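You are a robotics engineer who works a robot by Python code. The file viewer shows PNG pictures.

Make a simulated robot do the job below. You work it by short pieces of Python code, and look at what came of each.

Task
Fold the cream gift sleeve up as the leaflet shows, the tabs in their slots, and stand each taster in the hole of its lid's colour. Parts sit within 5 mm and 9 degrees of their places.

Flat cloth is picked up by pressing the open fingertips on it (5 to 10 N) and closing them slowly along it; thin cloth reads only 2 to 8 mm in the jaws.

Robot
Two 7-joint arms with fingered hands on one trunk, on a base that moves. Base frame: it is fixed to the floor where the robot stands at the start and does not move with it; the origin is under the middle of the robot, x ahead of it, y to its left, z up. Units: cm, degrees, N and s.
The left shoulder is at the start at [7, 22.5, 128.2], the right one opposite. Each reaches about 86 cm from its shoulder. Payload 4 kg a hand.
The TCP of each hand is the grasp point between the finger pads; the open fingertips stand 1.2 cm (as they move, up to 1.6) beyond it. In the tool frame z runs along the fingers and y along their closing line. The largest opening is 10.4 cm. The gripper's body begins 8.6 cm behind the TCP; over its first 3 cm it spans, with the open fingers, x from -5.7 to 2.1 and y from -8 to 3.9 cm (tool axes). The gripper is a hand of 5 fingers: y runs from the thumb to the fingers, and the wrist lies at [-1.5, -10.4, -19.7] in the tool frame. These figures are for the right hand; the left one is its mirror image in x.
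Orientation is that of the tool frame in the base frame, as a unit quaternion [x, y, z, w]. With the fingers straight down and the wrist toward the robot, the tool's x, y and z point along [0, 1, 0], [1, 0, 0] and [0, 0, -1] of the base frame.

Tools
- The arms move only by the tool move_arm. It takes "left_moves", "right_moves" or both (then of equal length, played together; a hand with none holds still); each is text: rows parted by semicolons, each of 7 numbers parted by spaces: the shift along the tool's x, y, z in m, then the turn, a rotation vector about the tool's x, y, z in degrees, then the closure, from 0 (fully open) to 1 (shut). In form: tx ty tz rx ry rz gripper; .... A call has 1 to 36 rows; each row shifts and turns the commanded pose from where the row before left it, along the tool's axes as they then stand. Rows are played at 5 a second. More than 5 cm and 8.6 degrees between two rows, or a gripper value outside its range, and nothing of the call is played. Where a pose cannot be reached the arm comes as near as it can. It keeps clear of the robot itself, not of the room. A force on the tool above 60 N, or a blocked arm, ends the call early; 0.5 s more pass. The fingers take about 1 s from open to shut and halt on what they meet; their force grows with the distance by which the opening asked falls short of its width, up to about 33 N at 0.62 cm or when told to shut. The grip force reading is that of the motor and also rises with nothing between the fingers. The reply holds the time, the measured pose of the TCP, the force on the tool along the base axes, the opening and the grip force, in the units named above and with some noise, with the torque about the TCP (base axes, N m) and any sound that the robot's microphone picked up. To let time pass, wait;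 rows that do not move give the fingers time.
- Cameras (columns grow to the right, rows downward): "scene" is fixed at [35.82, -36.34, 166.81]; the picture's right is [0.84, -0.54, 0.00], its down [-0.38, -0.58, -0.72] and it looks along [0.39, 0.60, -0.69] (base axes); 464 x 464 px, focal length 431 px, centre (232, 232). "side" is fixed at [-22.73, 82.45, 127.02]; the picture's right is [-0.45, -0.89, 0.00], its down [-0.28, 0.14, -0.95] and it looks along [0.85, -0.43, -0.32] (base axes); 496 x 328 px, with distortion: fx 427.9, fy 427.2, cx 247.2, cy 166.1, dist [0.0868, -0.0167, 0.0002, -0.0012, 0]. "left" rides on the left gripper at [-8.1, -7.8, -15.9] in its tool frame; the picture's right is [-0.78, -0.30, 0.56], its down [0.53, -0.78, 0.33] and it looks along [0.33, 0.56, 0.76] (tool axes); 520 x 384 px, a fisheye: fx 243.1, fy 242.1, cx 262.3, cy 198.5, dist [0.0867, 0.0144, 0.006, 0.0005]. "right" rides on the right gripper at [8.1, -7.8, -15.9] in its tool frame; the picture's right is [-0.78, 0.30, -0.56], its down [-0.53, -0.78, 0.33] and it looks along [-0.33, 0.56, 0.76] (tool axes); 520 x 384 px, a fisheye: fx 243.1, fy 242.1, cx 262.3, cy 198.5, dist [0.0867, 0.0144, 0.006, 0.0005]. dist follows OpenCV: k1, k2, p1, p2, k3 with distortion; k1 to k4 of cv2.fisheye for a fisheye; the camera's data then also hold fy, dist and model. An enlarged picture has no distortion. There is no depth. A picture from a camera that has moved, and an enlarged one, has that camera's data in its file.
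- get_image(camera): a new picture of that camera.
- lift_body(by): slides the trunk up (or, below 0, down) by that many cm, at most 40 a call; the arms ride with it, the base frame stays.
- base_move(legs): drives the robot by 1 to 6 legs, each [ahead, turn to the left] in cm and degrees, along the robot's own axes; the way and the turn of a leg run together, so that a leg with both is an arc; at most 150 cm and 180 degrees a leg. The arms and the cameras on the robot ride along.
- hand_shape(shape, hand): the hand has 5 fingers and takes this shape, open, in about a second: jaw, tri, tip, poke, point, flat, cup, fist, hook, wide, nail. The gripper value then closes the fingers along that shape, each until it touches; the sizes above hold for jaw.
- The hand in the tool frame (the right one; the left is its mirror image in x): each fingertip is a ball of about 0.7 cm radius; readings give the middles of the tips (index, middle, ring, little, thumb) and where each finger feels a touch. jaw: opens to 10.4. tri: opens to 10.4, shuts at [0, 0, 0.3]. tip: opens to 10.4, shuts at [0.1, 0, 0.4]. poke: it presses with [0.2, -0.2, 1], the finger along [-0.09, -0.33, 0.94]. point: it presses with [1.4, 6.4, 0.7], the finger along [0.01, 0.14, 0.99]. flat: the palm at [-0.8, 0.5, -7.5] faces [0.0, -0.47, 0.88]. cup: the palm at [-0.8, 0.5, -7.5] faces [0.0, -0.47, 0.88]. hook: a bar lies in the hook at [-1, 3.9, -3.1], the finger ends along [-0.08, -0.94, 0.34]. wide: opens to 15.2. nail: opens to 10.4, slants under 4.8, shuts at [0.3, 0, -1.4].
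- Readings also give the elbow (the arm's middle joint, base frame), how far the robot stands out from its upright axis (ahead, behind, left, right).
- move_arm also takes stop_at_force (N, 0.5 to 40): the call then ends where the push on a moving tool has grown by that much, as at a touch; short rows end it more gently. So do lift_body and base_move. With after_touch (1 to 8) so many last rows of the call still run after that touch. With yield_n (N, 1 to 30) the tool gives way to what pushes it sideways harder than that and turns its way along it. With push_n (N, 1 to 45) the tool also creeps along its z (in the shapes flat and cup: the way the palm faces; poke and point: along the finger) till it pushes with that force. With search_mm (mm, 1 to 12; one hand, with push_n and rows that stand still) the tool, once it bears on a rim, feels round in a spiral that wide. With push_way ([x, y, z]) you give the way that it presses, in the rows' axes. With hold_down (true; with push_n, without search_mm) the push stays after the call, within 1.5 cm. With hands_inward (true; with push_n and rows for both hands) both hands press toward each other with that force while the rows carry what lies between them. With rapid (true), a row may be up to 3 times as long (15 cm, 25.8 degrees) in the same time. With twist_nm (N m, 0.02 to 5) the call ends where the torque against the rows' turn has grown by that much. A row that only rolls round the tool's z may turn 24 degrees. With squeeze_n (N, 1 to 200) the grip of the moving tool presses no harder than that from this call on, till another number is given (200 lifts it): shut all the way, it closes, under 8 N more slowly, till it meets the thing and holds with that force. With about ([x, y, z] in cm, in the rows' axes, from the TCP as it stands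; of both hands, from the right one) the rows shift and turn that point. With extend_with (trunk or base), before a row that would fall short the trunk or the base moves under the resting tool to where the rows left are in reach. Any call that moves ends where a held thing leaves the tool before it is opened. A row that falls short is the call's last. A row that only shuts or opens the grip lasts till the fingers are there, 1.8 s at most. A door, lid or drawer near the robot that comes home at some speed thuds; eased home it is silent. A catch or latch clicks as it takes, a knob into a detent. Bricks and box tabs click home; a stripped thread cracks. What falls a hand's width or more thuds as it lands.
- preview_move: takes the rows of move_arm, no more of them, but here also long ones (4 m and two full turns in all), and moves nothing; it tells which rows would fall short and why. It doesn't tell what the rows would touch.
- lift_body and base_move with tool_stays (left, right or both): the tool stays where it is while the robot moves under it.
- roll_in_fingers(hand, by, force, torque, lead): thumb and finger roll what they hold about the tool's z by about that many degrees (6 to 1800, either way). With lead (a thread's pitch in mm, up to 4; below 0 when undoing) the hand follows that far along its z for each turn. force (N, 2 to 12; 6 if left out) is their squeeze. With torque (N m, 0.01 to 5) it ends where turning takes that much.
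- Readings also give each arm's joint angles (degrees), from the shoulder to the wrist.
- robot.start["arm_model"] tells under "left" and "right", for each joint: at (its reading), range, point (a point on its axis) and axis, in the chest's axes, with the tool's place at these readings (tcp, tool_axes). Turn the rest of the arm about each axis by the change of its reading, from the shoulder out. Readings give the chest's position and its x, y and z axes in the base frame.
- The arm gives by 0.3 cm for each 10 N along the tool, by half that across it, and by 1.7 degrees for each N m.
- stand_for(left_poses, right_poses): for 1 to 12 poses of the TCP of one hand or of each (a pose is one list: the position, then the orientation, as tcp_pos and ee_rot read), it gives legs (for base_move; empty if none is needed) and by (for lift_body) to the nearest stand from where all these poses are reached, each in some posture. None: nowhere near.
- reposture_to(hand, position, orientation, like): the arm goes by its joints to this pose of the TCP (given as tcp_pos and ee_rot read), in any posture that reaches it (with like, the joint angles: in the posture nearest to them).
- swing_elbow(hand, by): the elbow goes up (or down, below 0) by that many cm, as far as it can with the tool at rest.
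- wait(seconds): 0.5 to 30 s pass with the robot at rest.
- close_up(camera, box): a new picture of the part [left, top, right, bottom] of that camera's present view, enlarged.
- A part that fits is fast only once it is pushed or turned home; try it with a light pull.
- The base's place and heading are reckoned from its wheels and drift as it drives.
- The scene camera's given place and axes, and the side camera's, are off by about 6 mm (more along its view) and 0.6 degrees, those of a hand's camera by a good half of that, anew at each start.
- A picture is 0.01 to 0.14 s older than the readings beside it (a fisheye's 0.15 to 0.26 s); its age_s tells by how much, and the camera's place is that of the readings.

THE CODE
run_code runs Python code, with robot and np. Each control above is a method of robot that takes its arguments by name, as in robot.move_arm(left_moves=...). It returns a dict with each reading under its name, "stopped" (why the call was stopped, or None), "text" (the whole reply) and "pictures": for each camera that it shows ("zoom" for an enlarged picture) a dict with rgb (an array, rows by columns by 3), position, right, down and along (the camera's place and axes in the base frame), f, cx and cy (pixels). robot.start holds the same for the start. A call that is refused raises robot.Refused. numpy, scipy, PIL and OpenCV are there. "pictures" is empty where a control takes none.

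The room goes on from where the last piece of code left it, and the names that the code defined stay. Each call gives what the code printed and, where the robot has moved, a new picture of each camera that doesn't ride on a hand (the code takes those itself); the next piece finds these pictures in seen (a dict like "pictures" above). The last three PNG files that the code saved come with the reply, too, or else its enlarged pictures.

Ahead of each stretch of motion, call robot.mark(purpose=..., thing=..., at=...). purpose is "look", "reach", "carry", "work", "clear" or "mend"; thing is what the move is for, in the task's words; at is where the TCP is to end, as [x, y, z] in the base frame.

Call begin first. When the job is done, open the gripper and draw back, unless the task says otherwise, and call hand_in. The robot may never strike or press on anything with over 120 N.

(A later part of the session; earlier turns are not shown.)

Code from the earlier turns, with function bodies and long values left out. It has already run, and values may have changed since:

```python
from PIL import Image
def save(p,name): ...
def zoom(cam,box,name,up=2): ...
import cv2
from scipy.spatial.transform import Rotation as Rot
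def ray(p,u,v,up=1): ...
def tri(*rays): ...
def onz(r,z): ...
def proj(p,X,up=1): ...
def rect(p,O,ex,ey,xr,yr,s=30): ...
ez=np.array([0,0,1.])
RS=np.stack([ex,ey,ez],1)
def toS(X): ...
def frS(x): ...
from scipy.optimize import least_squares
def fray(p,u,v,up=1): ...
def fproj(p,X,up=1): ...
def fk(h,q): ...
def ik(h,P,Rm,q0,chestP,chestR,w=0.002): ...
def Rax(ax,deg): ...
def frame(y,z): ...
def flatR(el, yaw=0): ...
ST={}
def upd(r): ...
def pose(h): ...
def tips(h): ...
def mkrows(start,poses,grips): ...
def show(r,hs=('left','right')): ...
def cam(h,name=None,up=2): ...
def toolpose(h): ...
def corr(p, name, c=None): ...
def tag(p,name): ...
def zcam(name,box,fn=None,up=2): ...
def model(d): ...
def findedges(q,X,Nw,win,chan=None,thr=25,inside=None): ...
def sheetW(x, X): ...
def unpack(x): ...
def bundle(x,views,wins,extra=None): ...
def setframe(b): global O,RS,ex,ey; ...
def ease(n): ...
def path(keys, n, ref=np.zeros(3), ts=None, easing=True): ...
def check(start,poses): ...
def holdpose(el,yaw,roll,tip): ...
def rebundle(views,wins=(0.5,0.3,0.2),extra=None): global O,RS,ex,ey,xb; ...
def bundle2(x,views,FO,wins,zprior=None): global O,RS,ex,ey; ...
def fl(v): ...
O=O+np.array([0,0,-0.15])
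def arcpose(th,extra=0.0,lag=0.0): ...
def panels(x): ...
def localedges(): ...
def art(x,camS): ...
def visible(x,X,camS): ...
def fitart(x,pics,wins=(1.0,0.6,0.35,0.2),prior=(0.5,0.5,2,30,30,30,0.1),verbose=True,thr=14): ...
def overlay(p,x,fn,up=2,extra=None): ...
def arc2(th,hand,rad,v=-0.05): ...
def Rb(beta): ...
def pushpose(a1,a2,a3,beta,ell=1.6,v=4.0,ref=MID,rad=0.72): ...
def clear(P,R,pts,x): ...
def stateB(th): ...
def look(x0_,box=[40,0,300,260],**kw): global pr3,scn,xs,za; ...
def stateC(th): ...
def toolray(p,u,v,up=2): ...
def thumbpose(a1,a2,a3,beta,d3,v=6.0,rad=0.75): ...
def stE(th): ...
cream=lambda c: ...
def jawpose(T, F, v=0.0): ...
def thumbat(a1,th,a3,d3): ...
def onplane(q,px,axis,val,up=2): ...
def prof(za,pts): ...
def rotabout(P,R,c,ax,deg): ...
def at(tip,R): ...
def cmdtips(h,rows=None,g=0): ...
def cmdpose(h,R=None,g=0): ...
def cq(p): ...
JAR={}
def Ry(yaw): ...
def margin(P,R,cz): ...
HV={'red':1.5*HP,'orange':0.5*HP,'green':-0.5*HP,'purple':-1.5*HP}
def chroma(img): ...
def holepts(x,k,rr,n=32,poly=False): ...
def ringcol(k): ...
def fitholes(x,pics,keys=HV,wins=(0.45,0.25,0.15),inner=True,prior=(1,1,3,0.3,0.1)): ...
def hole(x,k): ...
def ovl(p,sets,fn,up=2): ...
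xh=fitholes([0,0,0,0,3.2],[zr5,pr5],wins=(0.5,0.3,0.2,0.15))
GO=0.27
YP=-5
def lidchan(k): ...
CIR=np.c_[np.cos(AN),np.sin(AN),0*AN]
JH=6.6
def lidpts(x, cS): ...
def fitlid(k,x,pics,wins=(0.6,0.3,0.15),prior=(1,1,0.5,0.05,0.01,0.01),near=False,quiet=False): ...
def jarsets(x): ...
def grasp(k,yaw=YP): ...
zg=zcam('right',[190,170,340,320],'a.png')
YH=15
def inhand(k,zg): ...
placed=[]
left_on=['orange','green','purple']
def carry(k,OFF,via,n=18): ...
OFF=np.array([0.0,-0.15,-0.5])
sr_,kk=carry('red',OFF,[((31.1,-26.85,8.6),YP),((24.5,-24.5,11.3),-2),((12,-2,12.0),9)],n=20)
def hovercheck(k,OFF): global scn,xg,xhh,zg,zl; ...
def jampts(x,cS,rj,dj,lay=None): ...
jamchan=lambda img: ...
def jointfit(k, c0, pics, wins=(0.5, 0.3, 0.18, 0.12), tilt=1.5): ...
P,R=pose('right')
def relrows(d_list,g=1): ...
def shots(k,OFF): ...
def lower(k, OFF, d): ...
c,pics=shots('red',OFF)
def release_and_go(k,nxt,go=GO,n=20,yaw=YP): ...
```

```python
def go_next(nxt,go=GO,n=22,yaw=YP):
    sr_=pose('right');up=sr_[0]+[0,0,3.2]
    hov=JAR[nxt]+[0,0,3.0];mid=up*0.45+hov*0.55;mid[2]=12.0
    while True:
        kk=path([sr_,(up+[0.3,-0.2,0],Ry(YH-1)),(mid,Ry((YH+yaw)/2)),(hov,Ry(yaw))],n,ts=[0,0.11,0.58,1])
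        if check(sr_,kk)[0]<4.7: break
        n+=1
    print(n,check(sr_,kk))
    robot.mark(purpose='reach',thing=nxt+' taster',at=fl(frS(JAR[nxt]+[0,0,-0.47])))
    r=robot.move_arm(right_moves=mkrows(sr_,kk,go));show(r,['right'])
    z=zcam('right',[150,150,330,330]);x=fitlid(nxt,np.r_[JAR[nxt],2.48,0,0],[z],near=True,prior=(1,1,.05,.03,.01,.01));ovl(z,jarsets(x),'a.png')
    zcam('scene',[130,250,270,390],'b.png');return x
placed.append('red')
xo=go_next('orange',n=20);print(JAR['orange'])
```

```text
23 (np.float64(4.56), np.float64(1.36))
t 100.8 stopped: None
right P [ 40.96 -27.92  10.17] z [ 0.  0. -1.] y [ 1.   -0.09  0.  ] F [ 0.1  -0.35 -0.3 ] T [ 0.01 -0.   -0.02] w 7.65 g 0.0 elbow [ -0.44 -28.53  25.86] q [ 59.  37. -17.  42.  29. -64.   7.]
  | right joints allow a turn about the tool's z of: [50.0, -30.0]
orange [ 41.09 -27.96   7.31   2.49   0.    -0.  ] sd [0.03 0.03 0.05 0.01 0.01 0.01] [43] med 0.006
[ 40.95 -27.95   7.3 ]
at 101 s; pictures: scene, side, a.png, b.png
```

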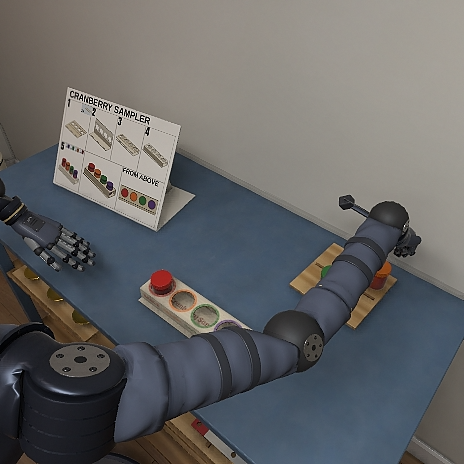

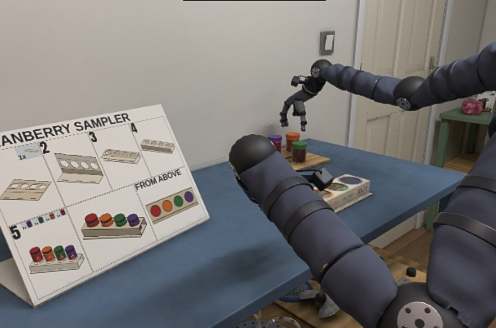

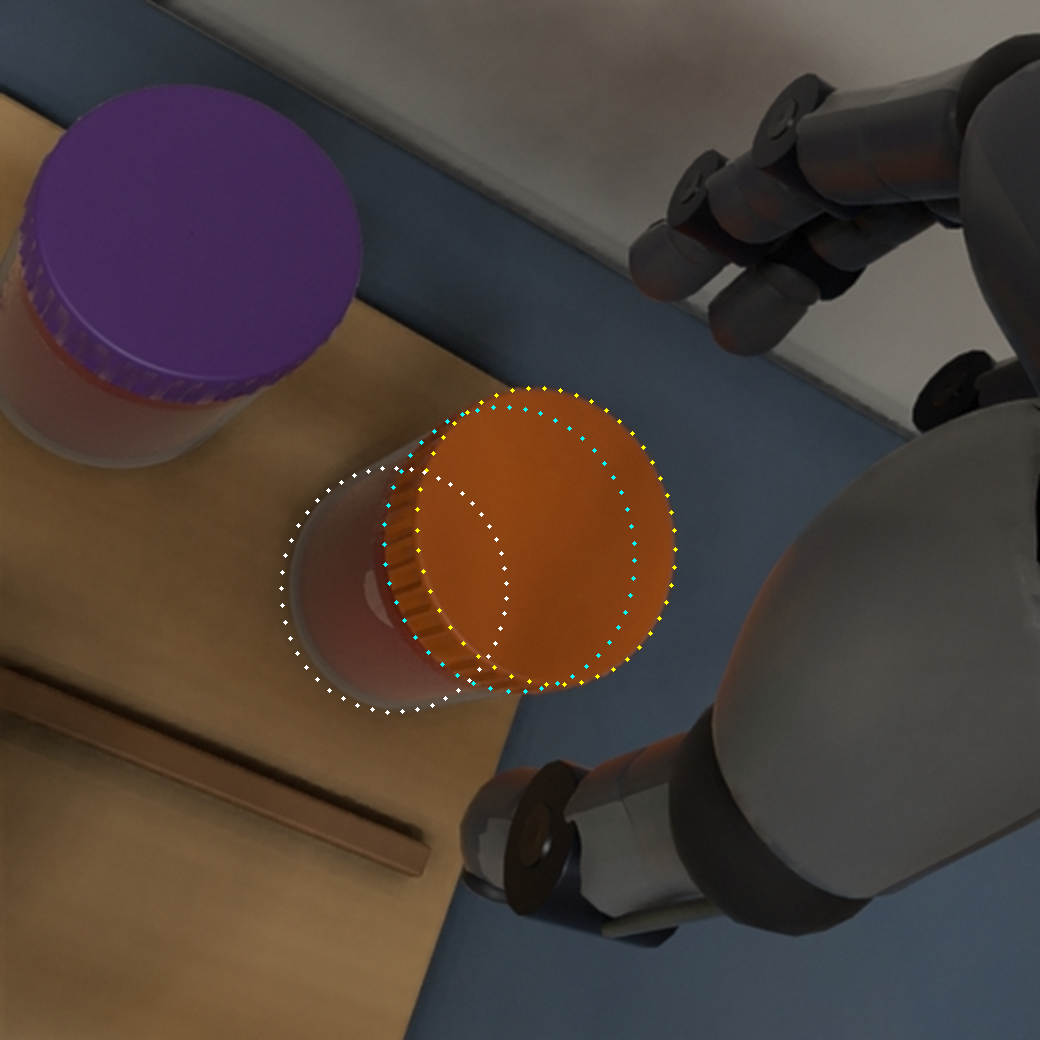

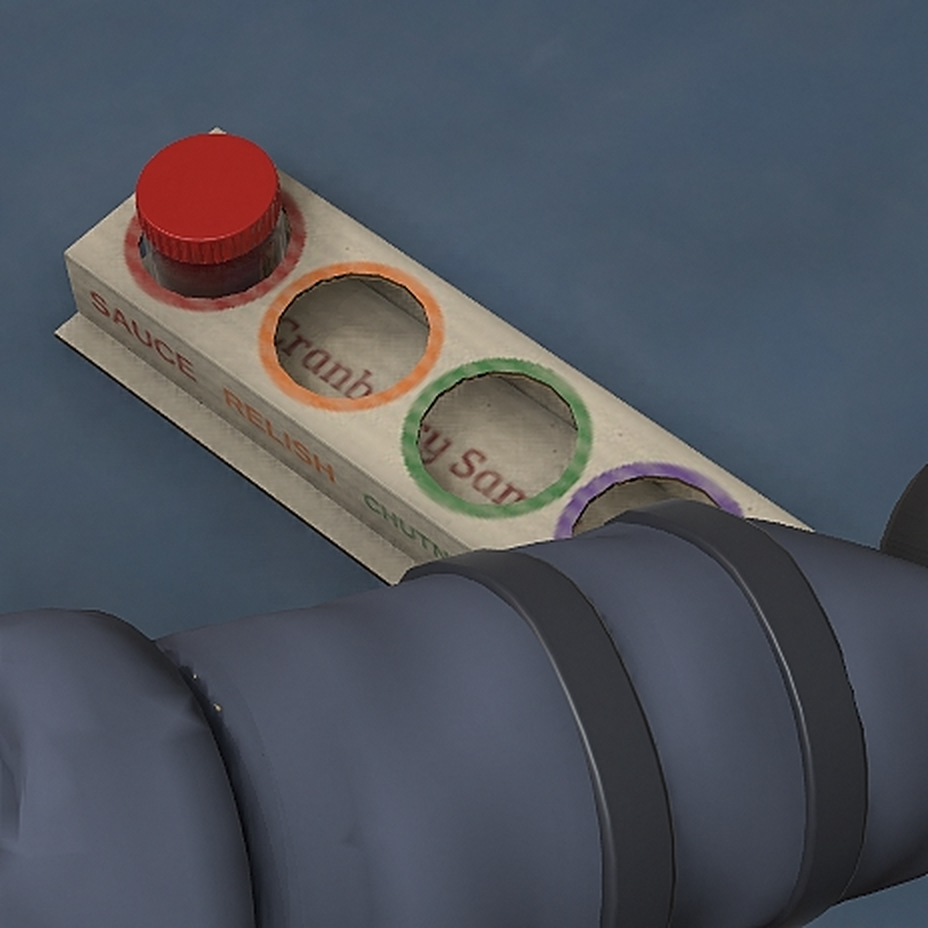

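```python
def grasp(k,x,yaw=YP,go=GO):
    sr_=pose('right');JAR[k][:2]=x[:2];tg=JAR[k]+[0,0,-0.47]+Ry(yaw)@np.array([0,0.12,0])
    kk=path([sr_,(tg+[0,0,1.4],Ry(yaw)),(tg,Ry(yaw))],5);gg=[go,go,go,max(go,0.34),0.39]
    r=robot.move_arm(right_moves=mkrows(sr_,kk+[kk[-1]],gg+[1.0]),squeeze_n=12);show(r,['right'])
    ok=10<ST['right_grasp_force']<15 and 3.8<ST['right_width']<4.6 and r['stopped'] is None
    return ok,inhand(k,zcam('right',[190,170,340,320]))
def fetch(k,x,via,yaw=YP,go=GO,n=22):
    global sr_,kk,OFF
    ok,OFF=grasp(k,x,yaw,go)
    if not ok: print('grasp not as expected');return
    P=pose('right')[0]
    sr_,kk=carry(k,OFF+[0,-0.1,0],[(P+[-0.3,0,1.9],yaw)]+via,n=n)
    assert check(sr_,kk)[0]<4.9
    H=hole(xh,k);robot.mark(purpose='carry',thing=k+' taster',at=fl(frS([H[0],H[1],JH-0.5])))
    r=robot.move_arm(right_moves=mkrows(sr_,kk,1));show(r,['right']);print(kk[-1][0]);left_on.remove(k)
    c,pics=shots(k,OFF);return jointfit(k,c+[0.25,0.2,0.1],pics)
res=fetch('orange',xo,[((35,-28.0,10.6),YP),((25,-24.5,11.6),-1),((12.5,-6,12.0),10)])
```

```text
t 103.9 stopped: None
right P [ 41.31 -28.14   6.92] z [ 0. -0. -1.] y [ 1.   -0.09  0.  ] F [-0.02 -0.41 -0.1 ] T [-0.01  0.03 -0.01] w 4.12 g 12.1 elbow [ -0.39 -27.63  25.6 ] q [ 58.  36. -17.  37.  29. -59.   6.]
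  | right_touch: [[0.81, 2.29, 0.36], [-0.65, 2.22, 0.38], -, -, [0.07, -2.58, 0.28]]
  | right joints allow a turn about the tool's z of: [40.0, -20.0]
orange [ 41.11 -27.83   7.3    2.47   0.04   0.01] sd [0.02 0.02 0.02 0.01 0.3  0.3 ] [43] med 0.016
lid in tool [ 0.3  -0.22 -0.38]
(np.float64(3.36), np.float64(1.57))
(40.9 -27.8 bot 1.8 gap 2.4) (40.5 -27.8 bot 2.8 gap 2.5) (39.1 -27.8 bot 3.5 gap 3.1) (36.6 -27.7 bot 4.1 gap 4.1) (34.0 -27.6 bot 4.5 gap 2.8) (31.4 -27.1 bot 4.8 gap 2.0) (28.6 -26.2 bot 5.1 gap 1.7) (25.9 -24.9 bot 5.3 gap 2.4) (23.6 -23.4 bot 5.4 gap 3.7) (21.6 -21.4 bot 5.5 gap 5.1) (19.8 -18.9 bot 5.6 gap 6.9) (18.1 -16.1 bot 5.7 gap 9.2) (16.5 -13.1 bot 5.7 gap 11.7) (14.9 -10.2 bot 5.8 gap 14.4) (13.4 -7.6 bot 5.8 gap 14.6) (11.8 -5.3 bot 5.8 gap 11.8) (10.2 -3.2 bot 5.6 gap 9.4) (8.8 -1.4 bot 5.3 gap 7.1) (7.6 0.2 bot 5.0 gap 5.2) (6.5 1.6 bot 4.7 gap 3.7) (5.7 2.6 bot 4.5 gap 2.6) (5.1 3.4 bot 4.3 gap 1.8) 
t 108.7 stopped: None
right P [ 5.49  3.38 10.73] z [-0.01  0.   -1.  ] y [ 0.97  0.26 -0.  ] F [-0.94 -0.65 -1.6 ] T [-0.01 -0.01 -0.03] w 4.12 g 12.0 elbow [ -9.74 -25.61  12.4 ] q [  29.   27.  -37.  129.   16. -107.   49.]
  | right_touch: [[0.82, 2.27, 0.41], [-0.64, 2.21, 0.38], -, -, [0.14, -2.58, 0.22]]
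  | right joints allow a turn about the tool's z of: [10.0, -240.0]
[ 5.5   3.15 10.55]
holes [0.23 0.12 1.13 0.07] lid [ 5.26  3.87 11.45  2.46 -1.09  0.22] jam [2.28 6.13] cam [0.28 0.13 0.06] med 0.016 [('r', 'l', 27), ('r', 'l', 16), ('r', 'j', 30), ('l', 'l', 2), ('l', 'l', 23), ('l', 'j', 35)]
hole [5.25 3.52 3.65] foot [5.24 3.75 4.85] hole-foot [ 0.01 -0.23 -1.2 ] hole-lid [-0.02 -0.35]
at 109 s; pictures: scene, side, a.png, b.png
```

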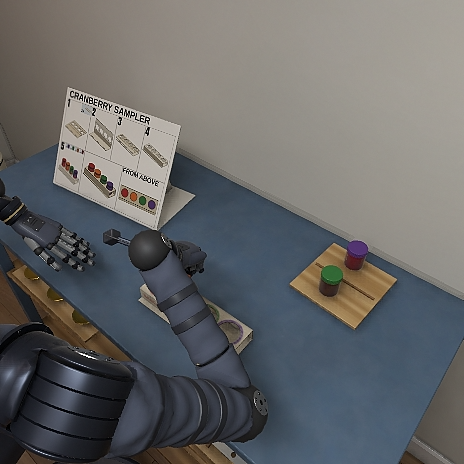

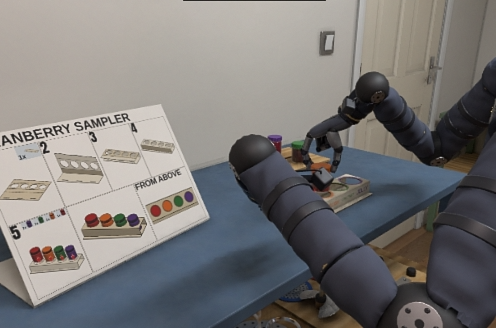

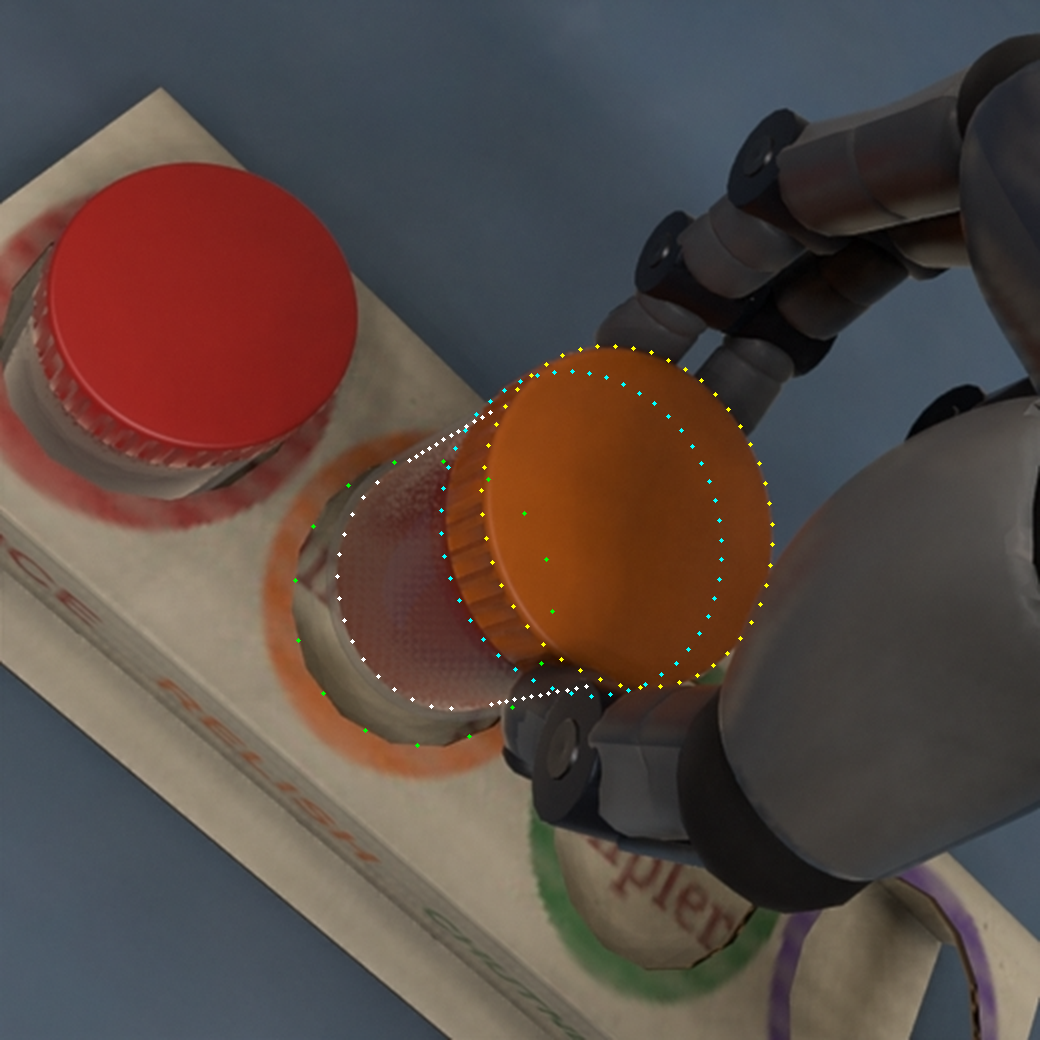

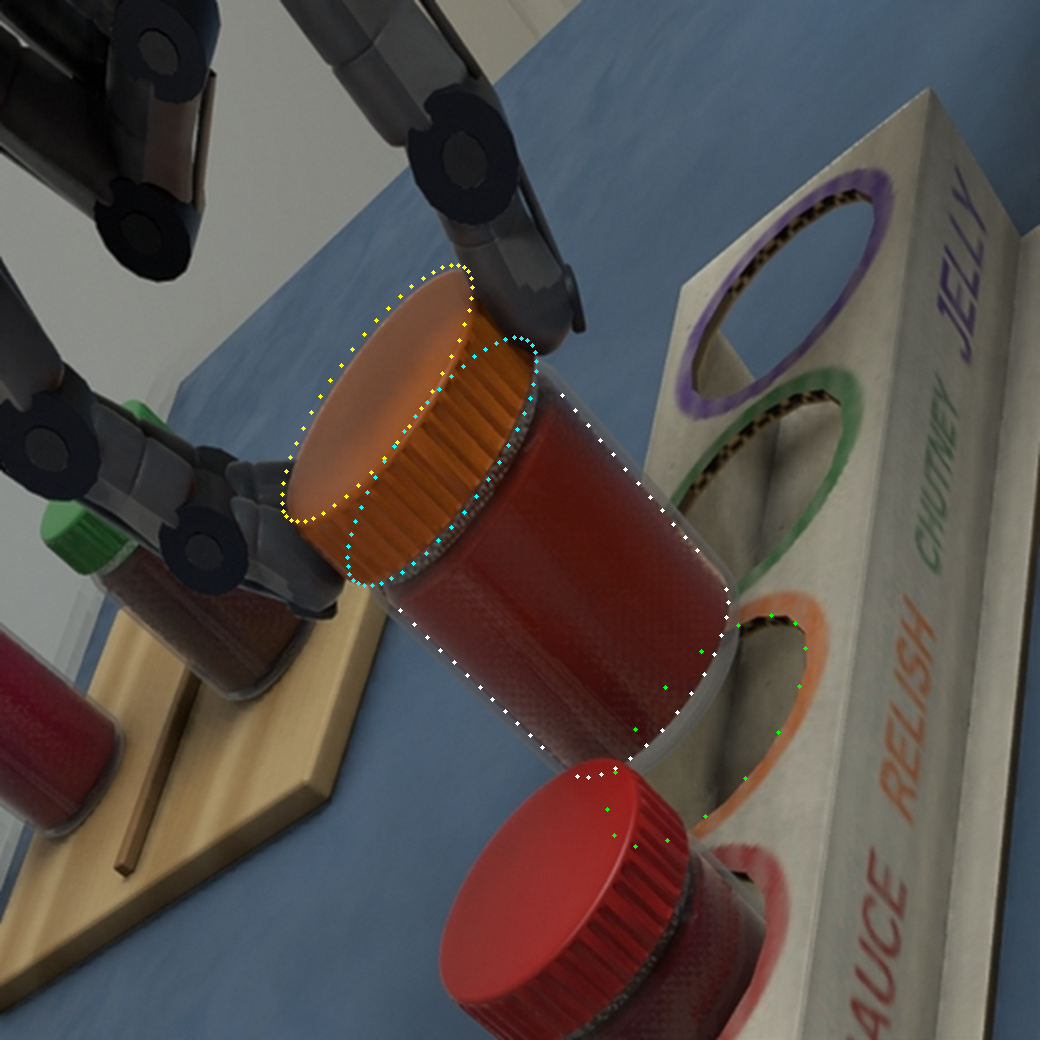

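```python
def lidchan(k):
    def f(img):
        R_,G_,B_=img[...,0],img[...,1],img[...,2];s=img.sum(-1)+10
        return 400*{'red':(R_-np.maximum(G_,B_)*1.3)/s,'green':(G_-np.maximum(R_,B_))/s*1.5,'orange':(R_-B_*1.45)/s,'purple':(np.minimum(B_,R_*1.3)-G_)/s*2}[k]
    return f
def lower(k,OFF,d,dz):
    r=robot.move_arm(right_moves=relrows([(d[0]*0.6,d[1]*0.6,-dz*0.5),(d[0]*0.4,d[1]*0.4,-dz*0.5)]));upd(r)
    c,pics=shots(k,OFF);y,H,bot=jointfit(k,c+[0.25,0.2,0.15],pics);e=(H-bot)[:2]*0.7+(H-y[4:7])[:2]*0.3
    if np.hypot(*e)>0.2: print('not centred',e);return None
    rows=[(e[0],e[1],-0.25)]+[(0,0,-0.5)]*7+[(0,0,-0.2)]*5
    r=robot.move_arm(right_moves=relrows(rows),stop_at_force=4);show(r,['right'])
    c,pics=shots(k,OFF);Image.fromarray(pics[1]['rgb']).resize((1040,1040)).save('c.png');return r
r=lower('orange',OFF,(0.0,-0.22),0.75)
```

```text
holes [0.27 0.08 1.13 0.06] lid [ 5.17  3.66 10.76  2.46 -0.59  0.51] jam [2.28 6.13] cam [0.14 0.18 0.27] med 0.016 [('r', 'l', 27), ('r', 'l', 18), ('r', 'j', 37), ('l', 'l', 22), ('l', 'l', 23), ('l', 'j', 34)]
hole [5.28 3.48 3.64] foot [5.11 3.59 4.16] hole-foot [ 0.17 -0.11 -0.52] hole-lid [ 0.11 -0.18]
t 112.1 stopped: stopped in row 11 (right hand): the force on the tool changed by as much as was asked; the commanded pose now lies on the row's line, as far along as the tool got
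right P [5.46 3.01 6.19] z [-0.01  0.   -1.  ] y [ 0.97  0.26 -0.  ] F [-0.07  0.44 -1.3 ] T [ 0.   -0.02  0.  ] w 4.1 g 11.9 elbow [-11.9  -27.67  11.69] q [ 23.  29. -38. 127.  12. -99.  50.]
  | right_touch: [[0.82, 2.28, 0.26], [-0.8, 2.22, 0.35], -, -, [0.14, -2.6, 0.4]]
  | right joints allow a turn about the tool's z of: [40.0, -240.0]
  | stopped in row 11 (right hand): the force on the tool changed by as much as was asked; the commanded pose now lies on the row's line, as far along as the tool got
at 112 s; pictures: scene, side, a.png, b.png, c.png
```

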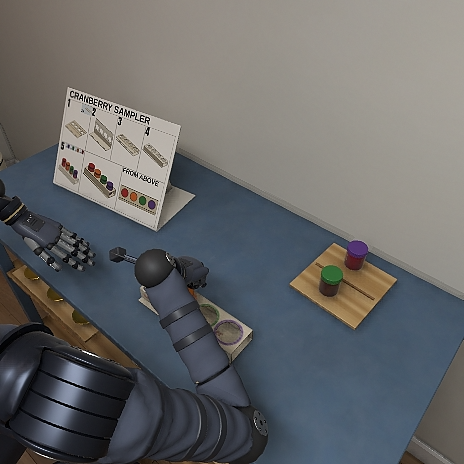

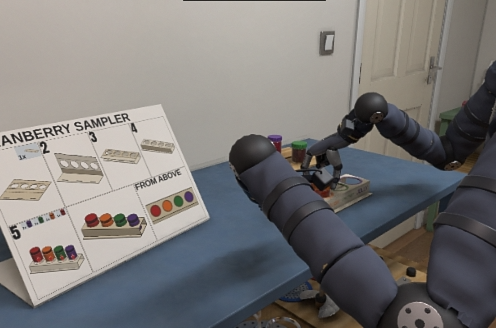

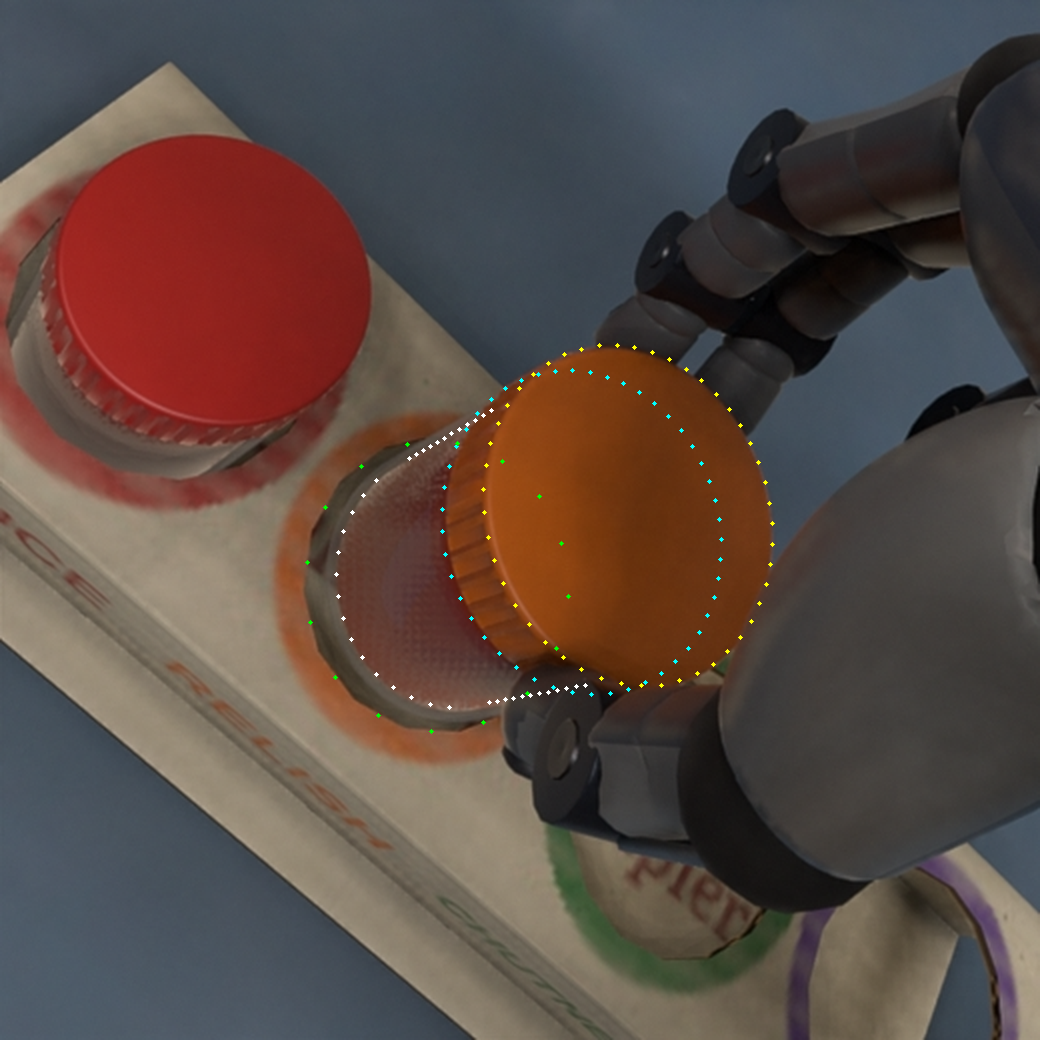

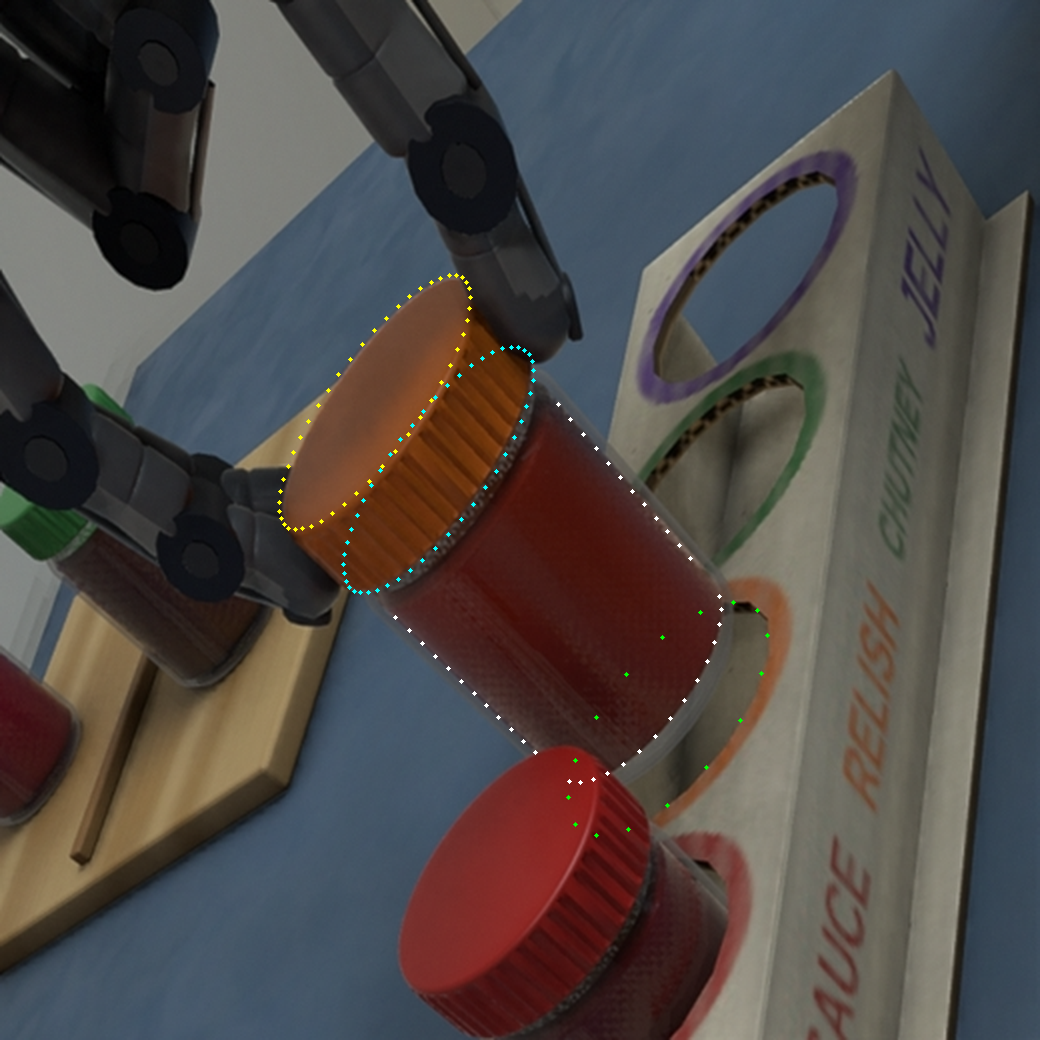

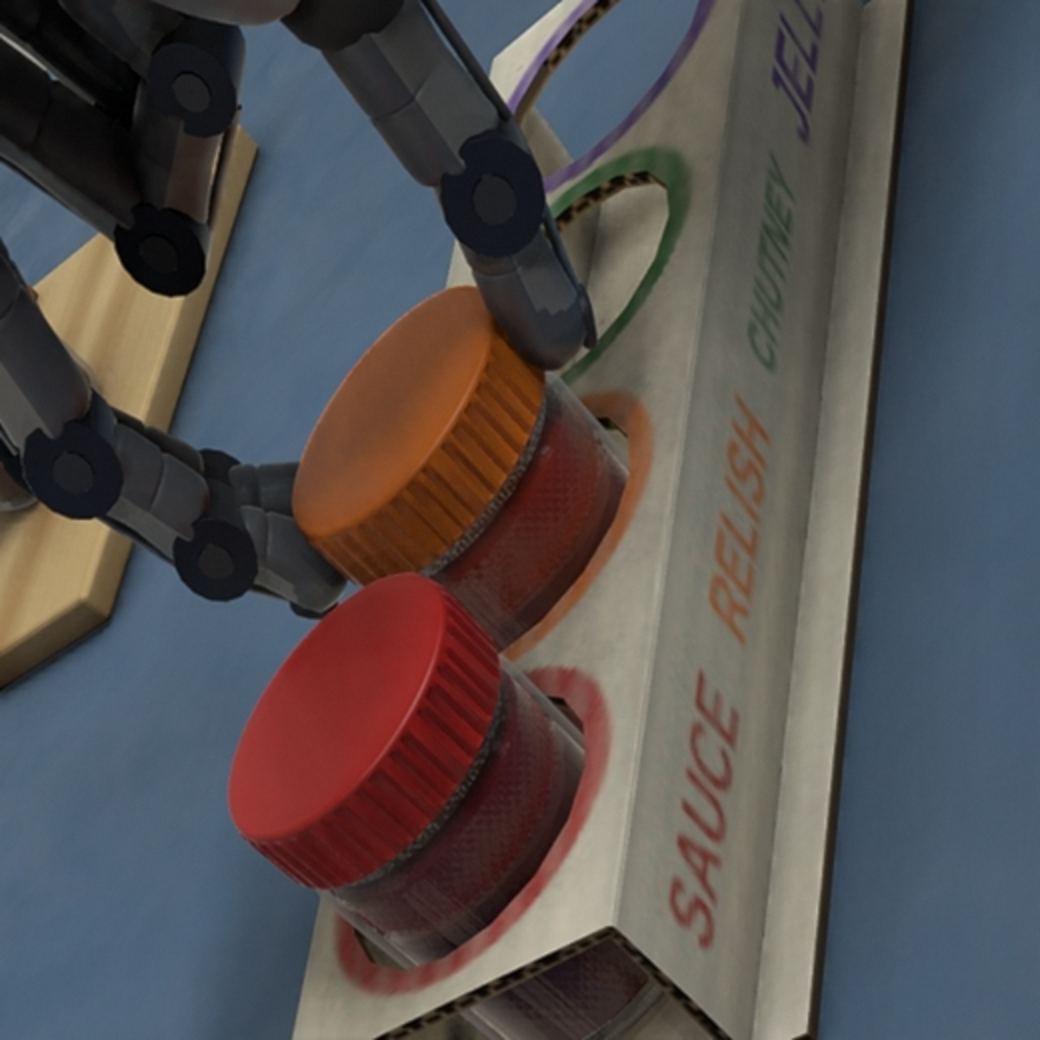

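```python
def release(k,go=GO):
    robot.mark(purpose='clear',thing=k+' taster',at=fl(frS(pose('right')[0]+[0,0,3.2])))
    r=robot.move_arm(right_moves='0 0 0 0 0 0 %.3f'%go);upd(r);placed.append(k);print('opened',ST['right_width'])
release('orange')
xgn=go_next('green',n=14,yaw=0);print(JAR['green'])
```

```text
opened 7.64
15 (np.float64(4.58), np.float64(1.52))
t 117.0 stopped: None
right P [ 31.59 -20.47  10.26] z [-0. -0. -1.] y [ 1. -0. -0.] F [ 0.7  -0.43 -0.2 ] T [ 0.03 -0.02  0.  ] w 7.64 g 0.1 elbow [ -6.15 -32.64  20.  ] q [ 38.  42. -15.  81.  31. -78.  23.]
  | right joints allow a turn about the tool's z of: [110.0, -80.0]
green [ 31.67 -20.2    7.29   2.47  -0.     0.  ] sd [0.03 0.03 0.05 0.01 0.01 0.01] [42] med 0.01
[ 31.63 -20.17   7.3 ]
at 117 s; pictures: scene, side, a.png, b.png
```

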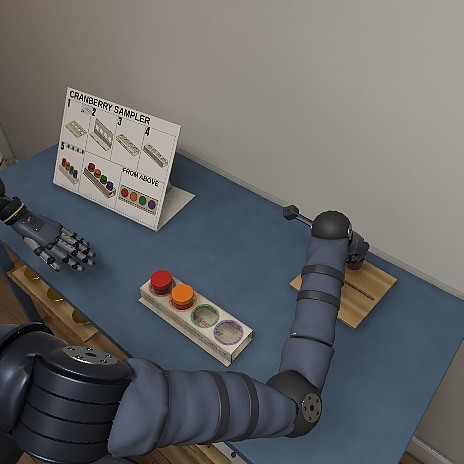

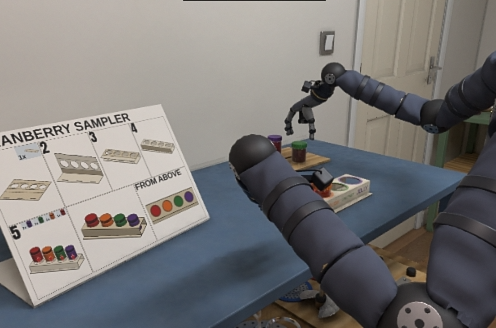

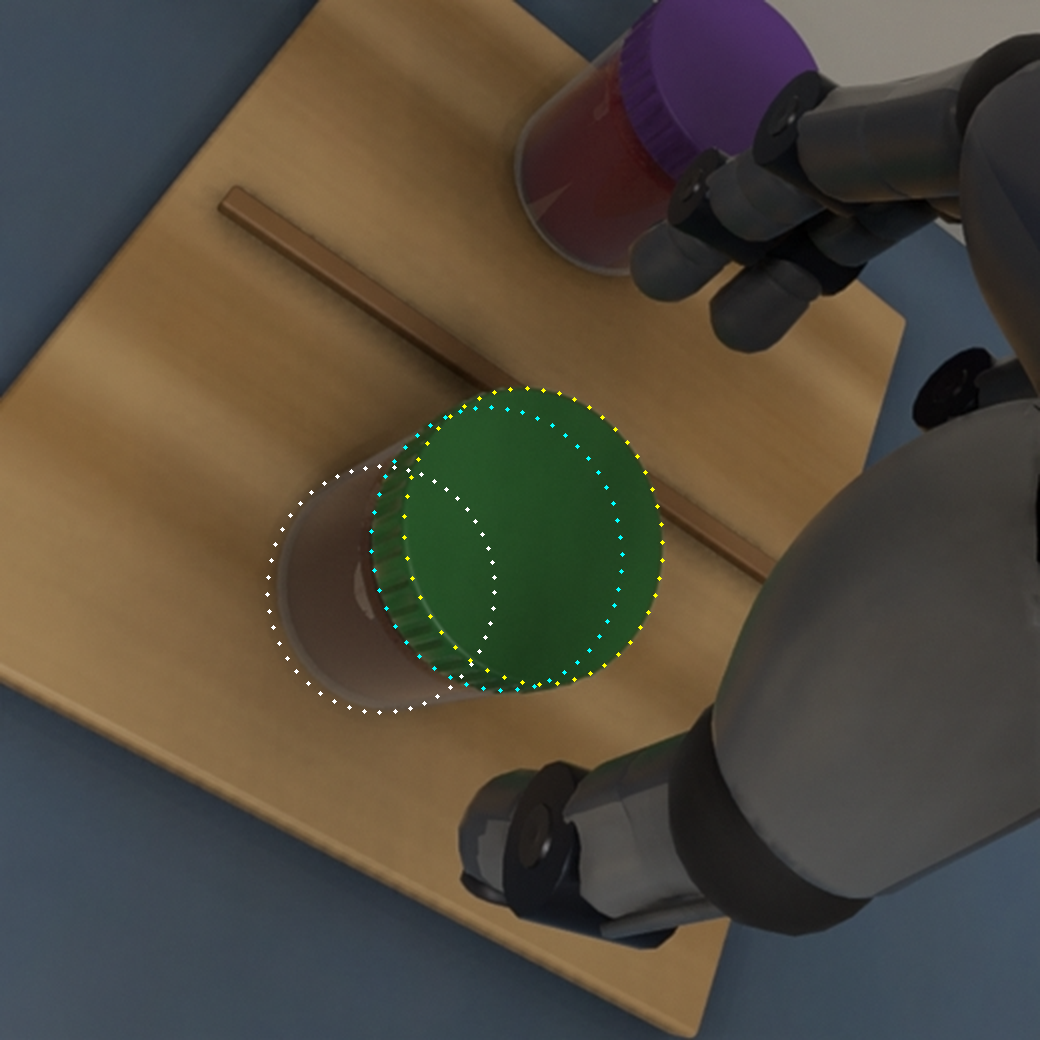

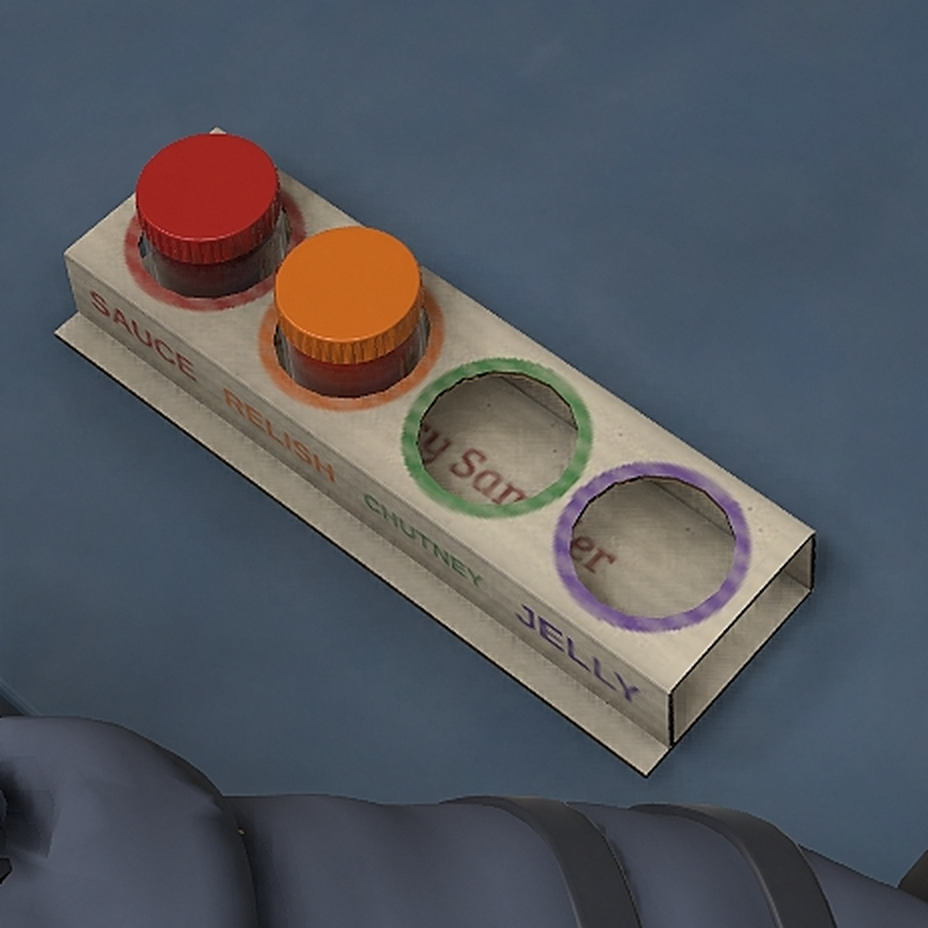

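```python
res=fetch('green',xgn,[((25,-17.5,11.3),4),((13,-9.5,11.9),11)],yaw=0,n=16)
```

```text
t 120.0 stopped: None
right P [ 31.9  -20.05   6.83] z [ 0. -0. -1.] y [ 1. -0.  0.] F [ 0.43  0.39 -0.7 ] T [ 0.01 -0.    0.02] w 4.17 g 12.1 elbow [ -6.78 -31.83  18.5 ] q [ 36.  40. -16.  79.  29. -74.  23.]
  | right_touch: [[0.66, 2.13, 0.41], [-0.7, 2.19, 0.45], -, -, [0.09, -2.69, 0.25]]
  | right joints allow a turn about the tool's z of: [100.0, -80.0]
green [ 31.7  -20.12   7.3    2.44  -0.03  -0.01] sd [0.03 0.03 0.02 0.02 0.3  0.3 ] [35] med 0.019
lid in tool [-0.07 -0.21 -0.47]
(np.float64(2.88), np.float64(1.37))
(31.5 -20.1 bot 1.8 gap 6.8) (31.2 -20.1 bot 2.8 gap 7.1) (30.0 -19.8 bot 3.7 gap 8.2) (28.0 -19.0 bot 4.5 gap 10.4) (25.4 -17.9 bot 5.1 gap 13.0) (23.2 -16.8 bot 5.3 gap 15.5) (20.8 -15.4 bot 5.5 gap 18.0) (18.5 -13.9 bot 5.6 gap 16.8) (16.1 -12.2 bot 5.7 gap 14.1) (13.9 -10.5 bot 5.8 gap 11.4) (11.8 -9.0 bot 5.7 gap 9.0) (9.9 -7.5 bot 5.5 gap 6.9) (8.3 -6.1 bot 5.2 gap 5.0) (6.9 -4.9 bot 4.8 gap 3.5) (5.9 -4.0 bot 4.5 gap 2.4) (5.2 -3.4 bot 4.3 gap 1.8) 
t 123.7 stopped: None
right P [ 5.45 -3.23 10.72] z [ 0.    0.01 -1.  ] y [0.97 0.26 0.  ] F [-0.02 -0.41 -1.8 ] T [-0.03 -0.    0.  ] w 4.08 g 12.1 elbow [-12.72 -32.18  13.22] q [  20.   37.  -26.  136.   22. -102.   47.]
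  | right_touch: [[0.78, 2.09, 0.41], [-0.72, 2.19, 0.39], -, -, [-0.03, -2.66, 0.28]]
  | right joints allow a turn about the tool's z of: [20.0, -240.0]
[ 5.5  -3.29 10.46]
holes [0.31 0.05 1.12 0.05] lid [ 5.46 -3.18 11.3   2.45  1.08  0.11] jam [2.24 6.15] cam [0.39 0.15 0.01] med 0.015 [('r', 'l', 21), ('r', 'l', 14), ('r', 'j', 5), ('l', 'l', 22), ('l', 'l', 23), ('l', 'j', 18)]
hole [ 5.46 -3.35  3.63] foot [ 5.45 -3.06  4.7 ] hole-foot [ 0.01 -0.3  -1.07] hole-lid [-0.   -0.17]
at 124 s; pictures: scene, side, a.png, b.png
```

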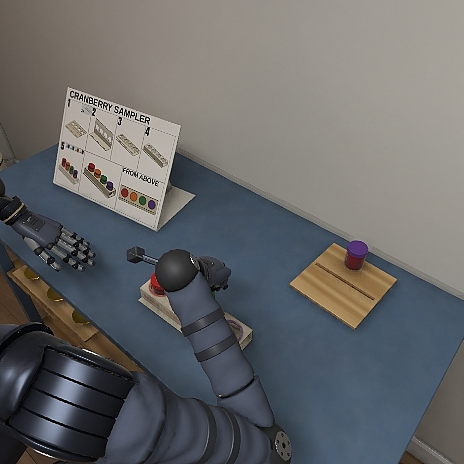

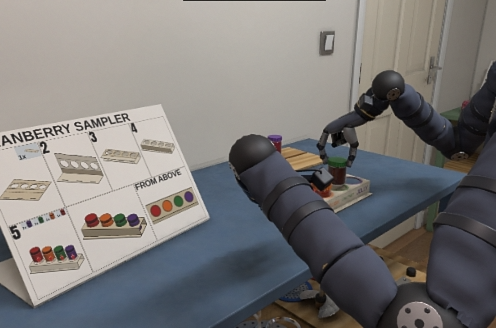

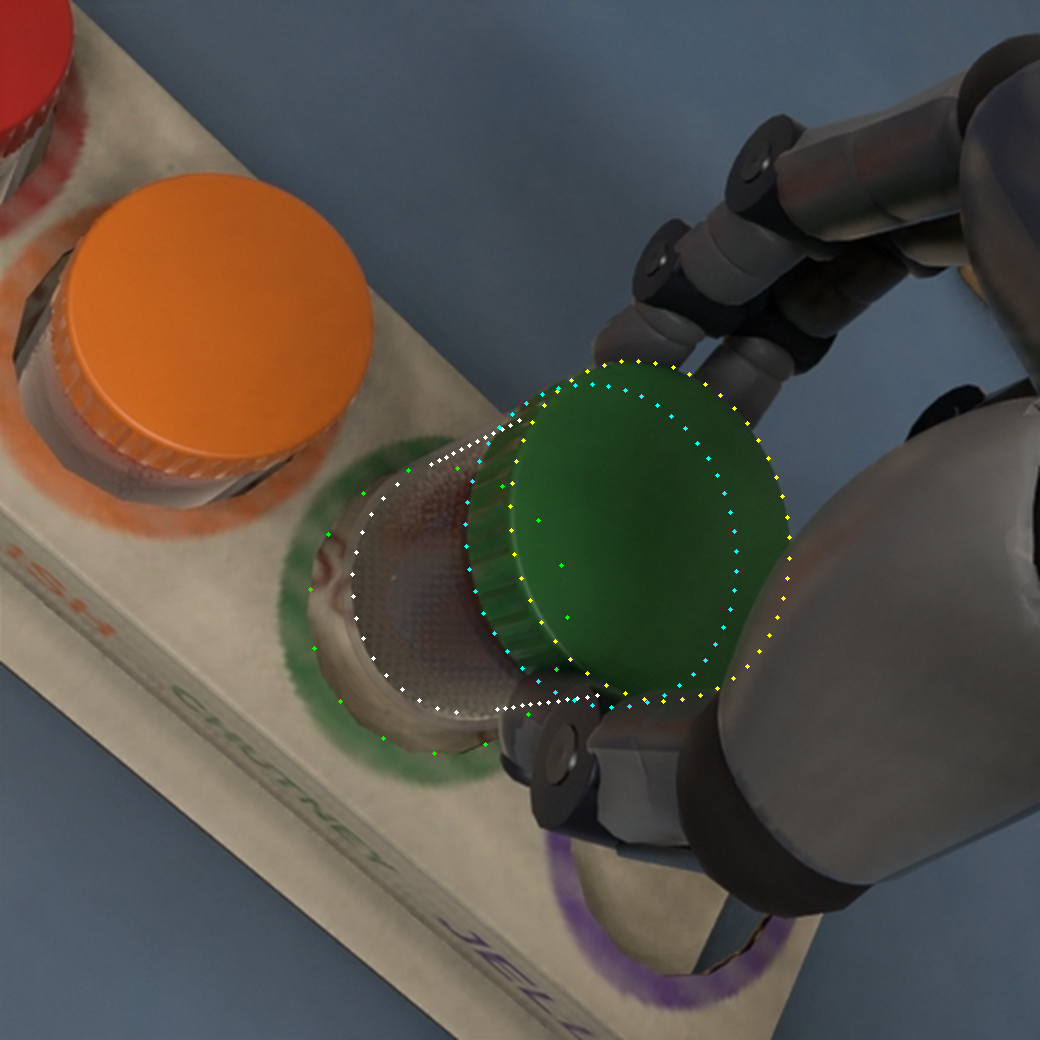

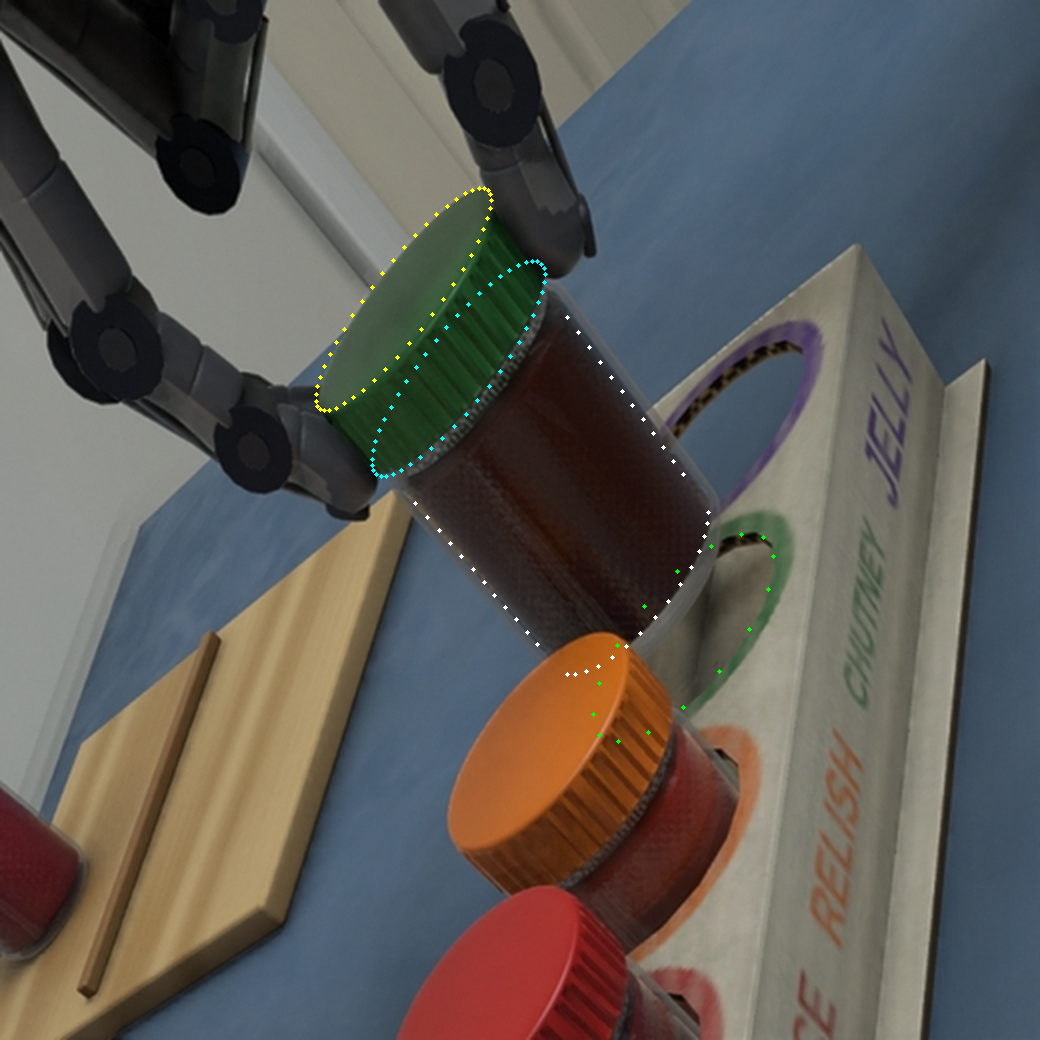

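```python
r=lower('green',OFF,(0.05,-0.26),0.7)
```

```text
holes [0.3  0.   1.09 0.04] lid [ 5.39 -3.5  10.75  2.44  0.37  0.16] jam [2.29 6.14] cam [0.12 0.18 0.38] med 0.013 [('r', 'l', 22), ('r', 'l', 14), ('r', 'j', 5), ('l', 'l', 24), ('l', 'l', 22), ('l', 'j', 16)]
hole [ 5.45 -3.4   3.62] foot [ 5.37 -3.45  4.15] hole-foot [ 0.07  0.06 -0.54] hole-lid [0.06 0.1 ]
t 127.1 stopped: stopped in row 11 (right hand): the force on the tool changed by as much as was asked; the commanded pose now lies on the row's line, as far along as the tool got
right P [ 5.5  -3.39  6.04] z [ 0.    0.01 -1.  ] y [0.97 0.26 0.01] F [ 1.37 -0.32  1.7 ] T [-0.   -0.01  0.01] w 4.12 g 12.1 elbow [-15.14 -33.64  12.43] q [ 14.  38. -28. 132.  17. -93.  47.]
  | right_touch: [[0.83, 2.14, 0.39], [-0.67, 2.09, 0.39], -, -, [0.1, -2.7, 0.36]]
  | right joints allow a turn about the tool's z of: [30.0, -240.0]
  | stopped in row 11 (right hand): the force on the tool changed by as much as was asked; the commanded pose now lies on the row's line, as far along as the tool got
at 127 s; pictures: scene, side, a.png, b.png, c.png
```

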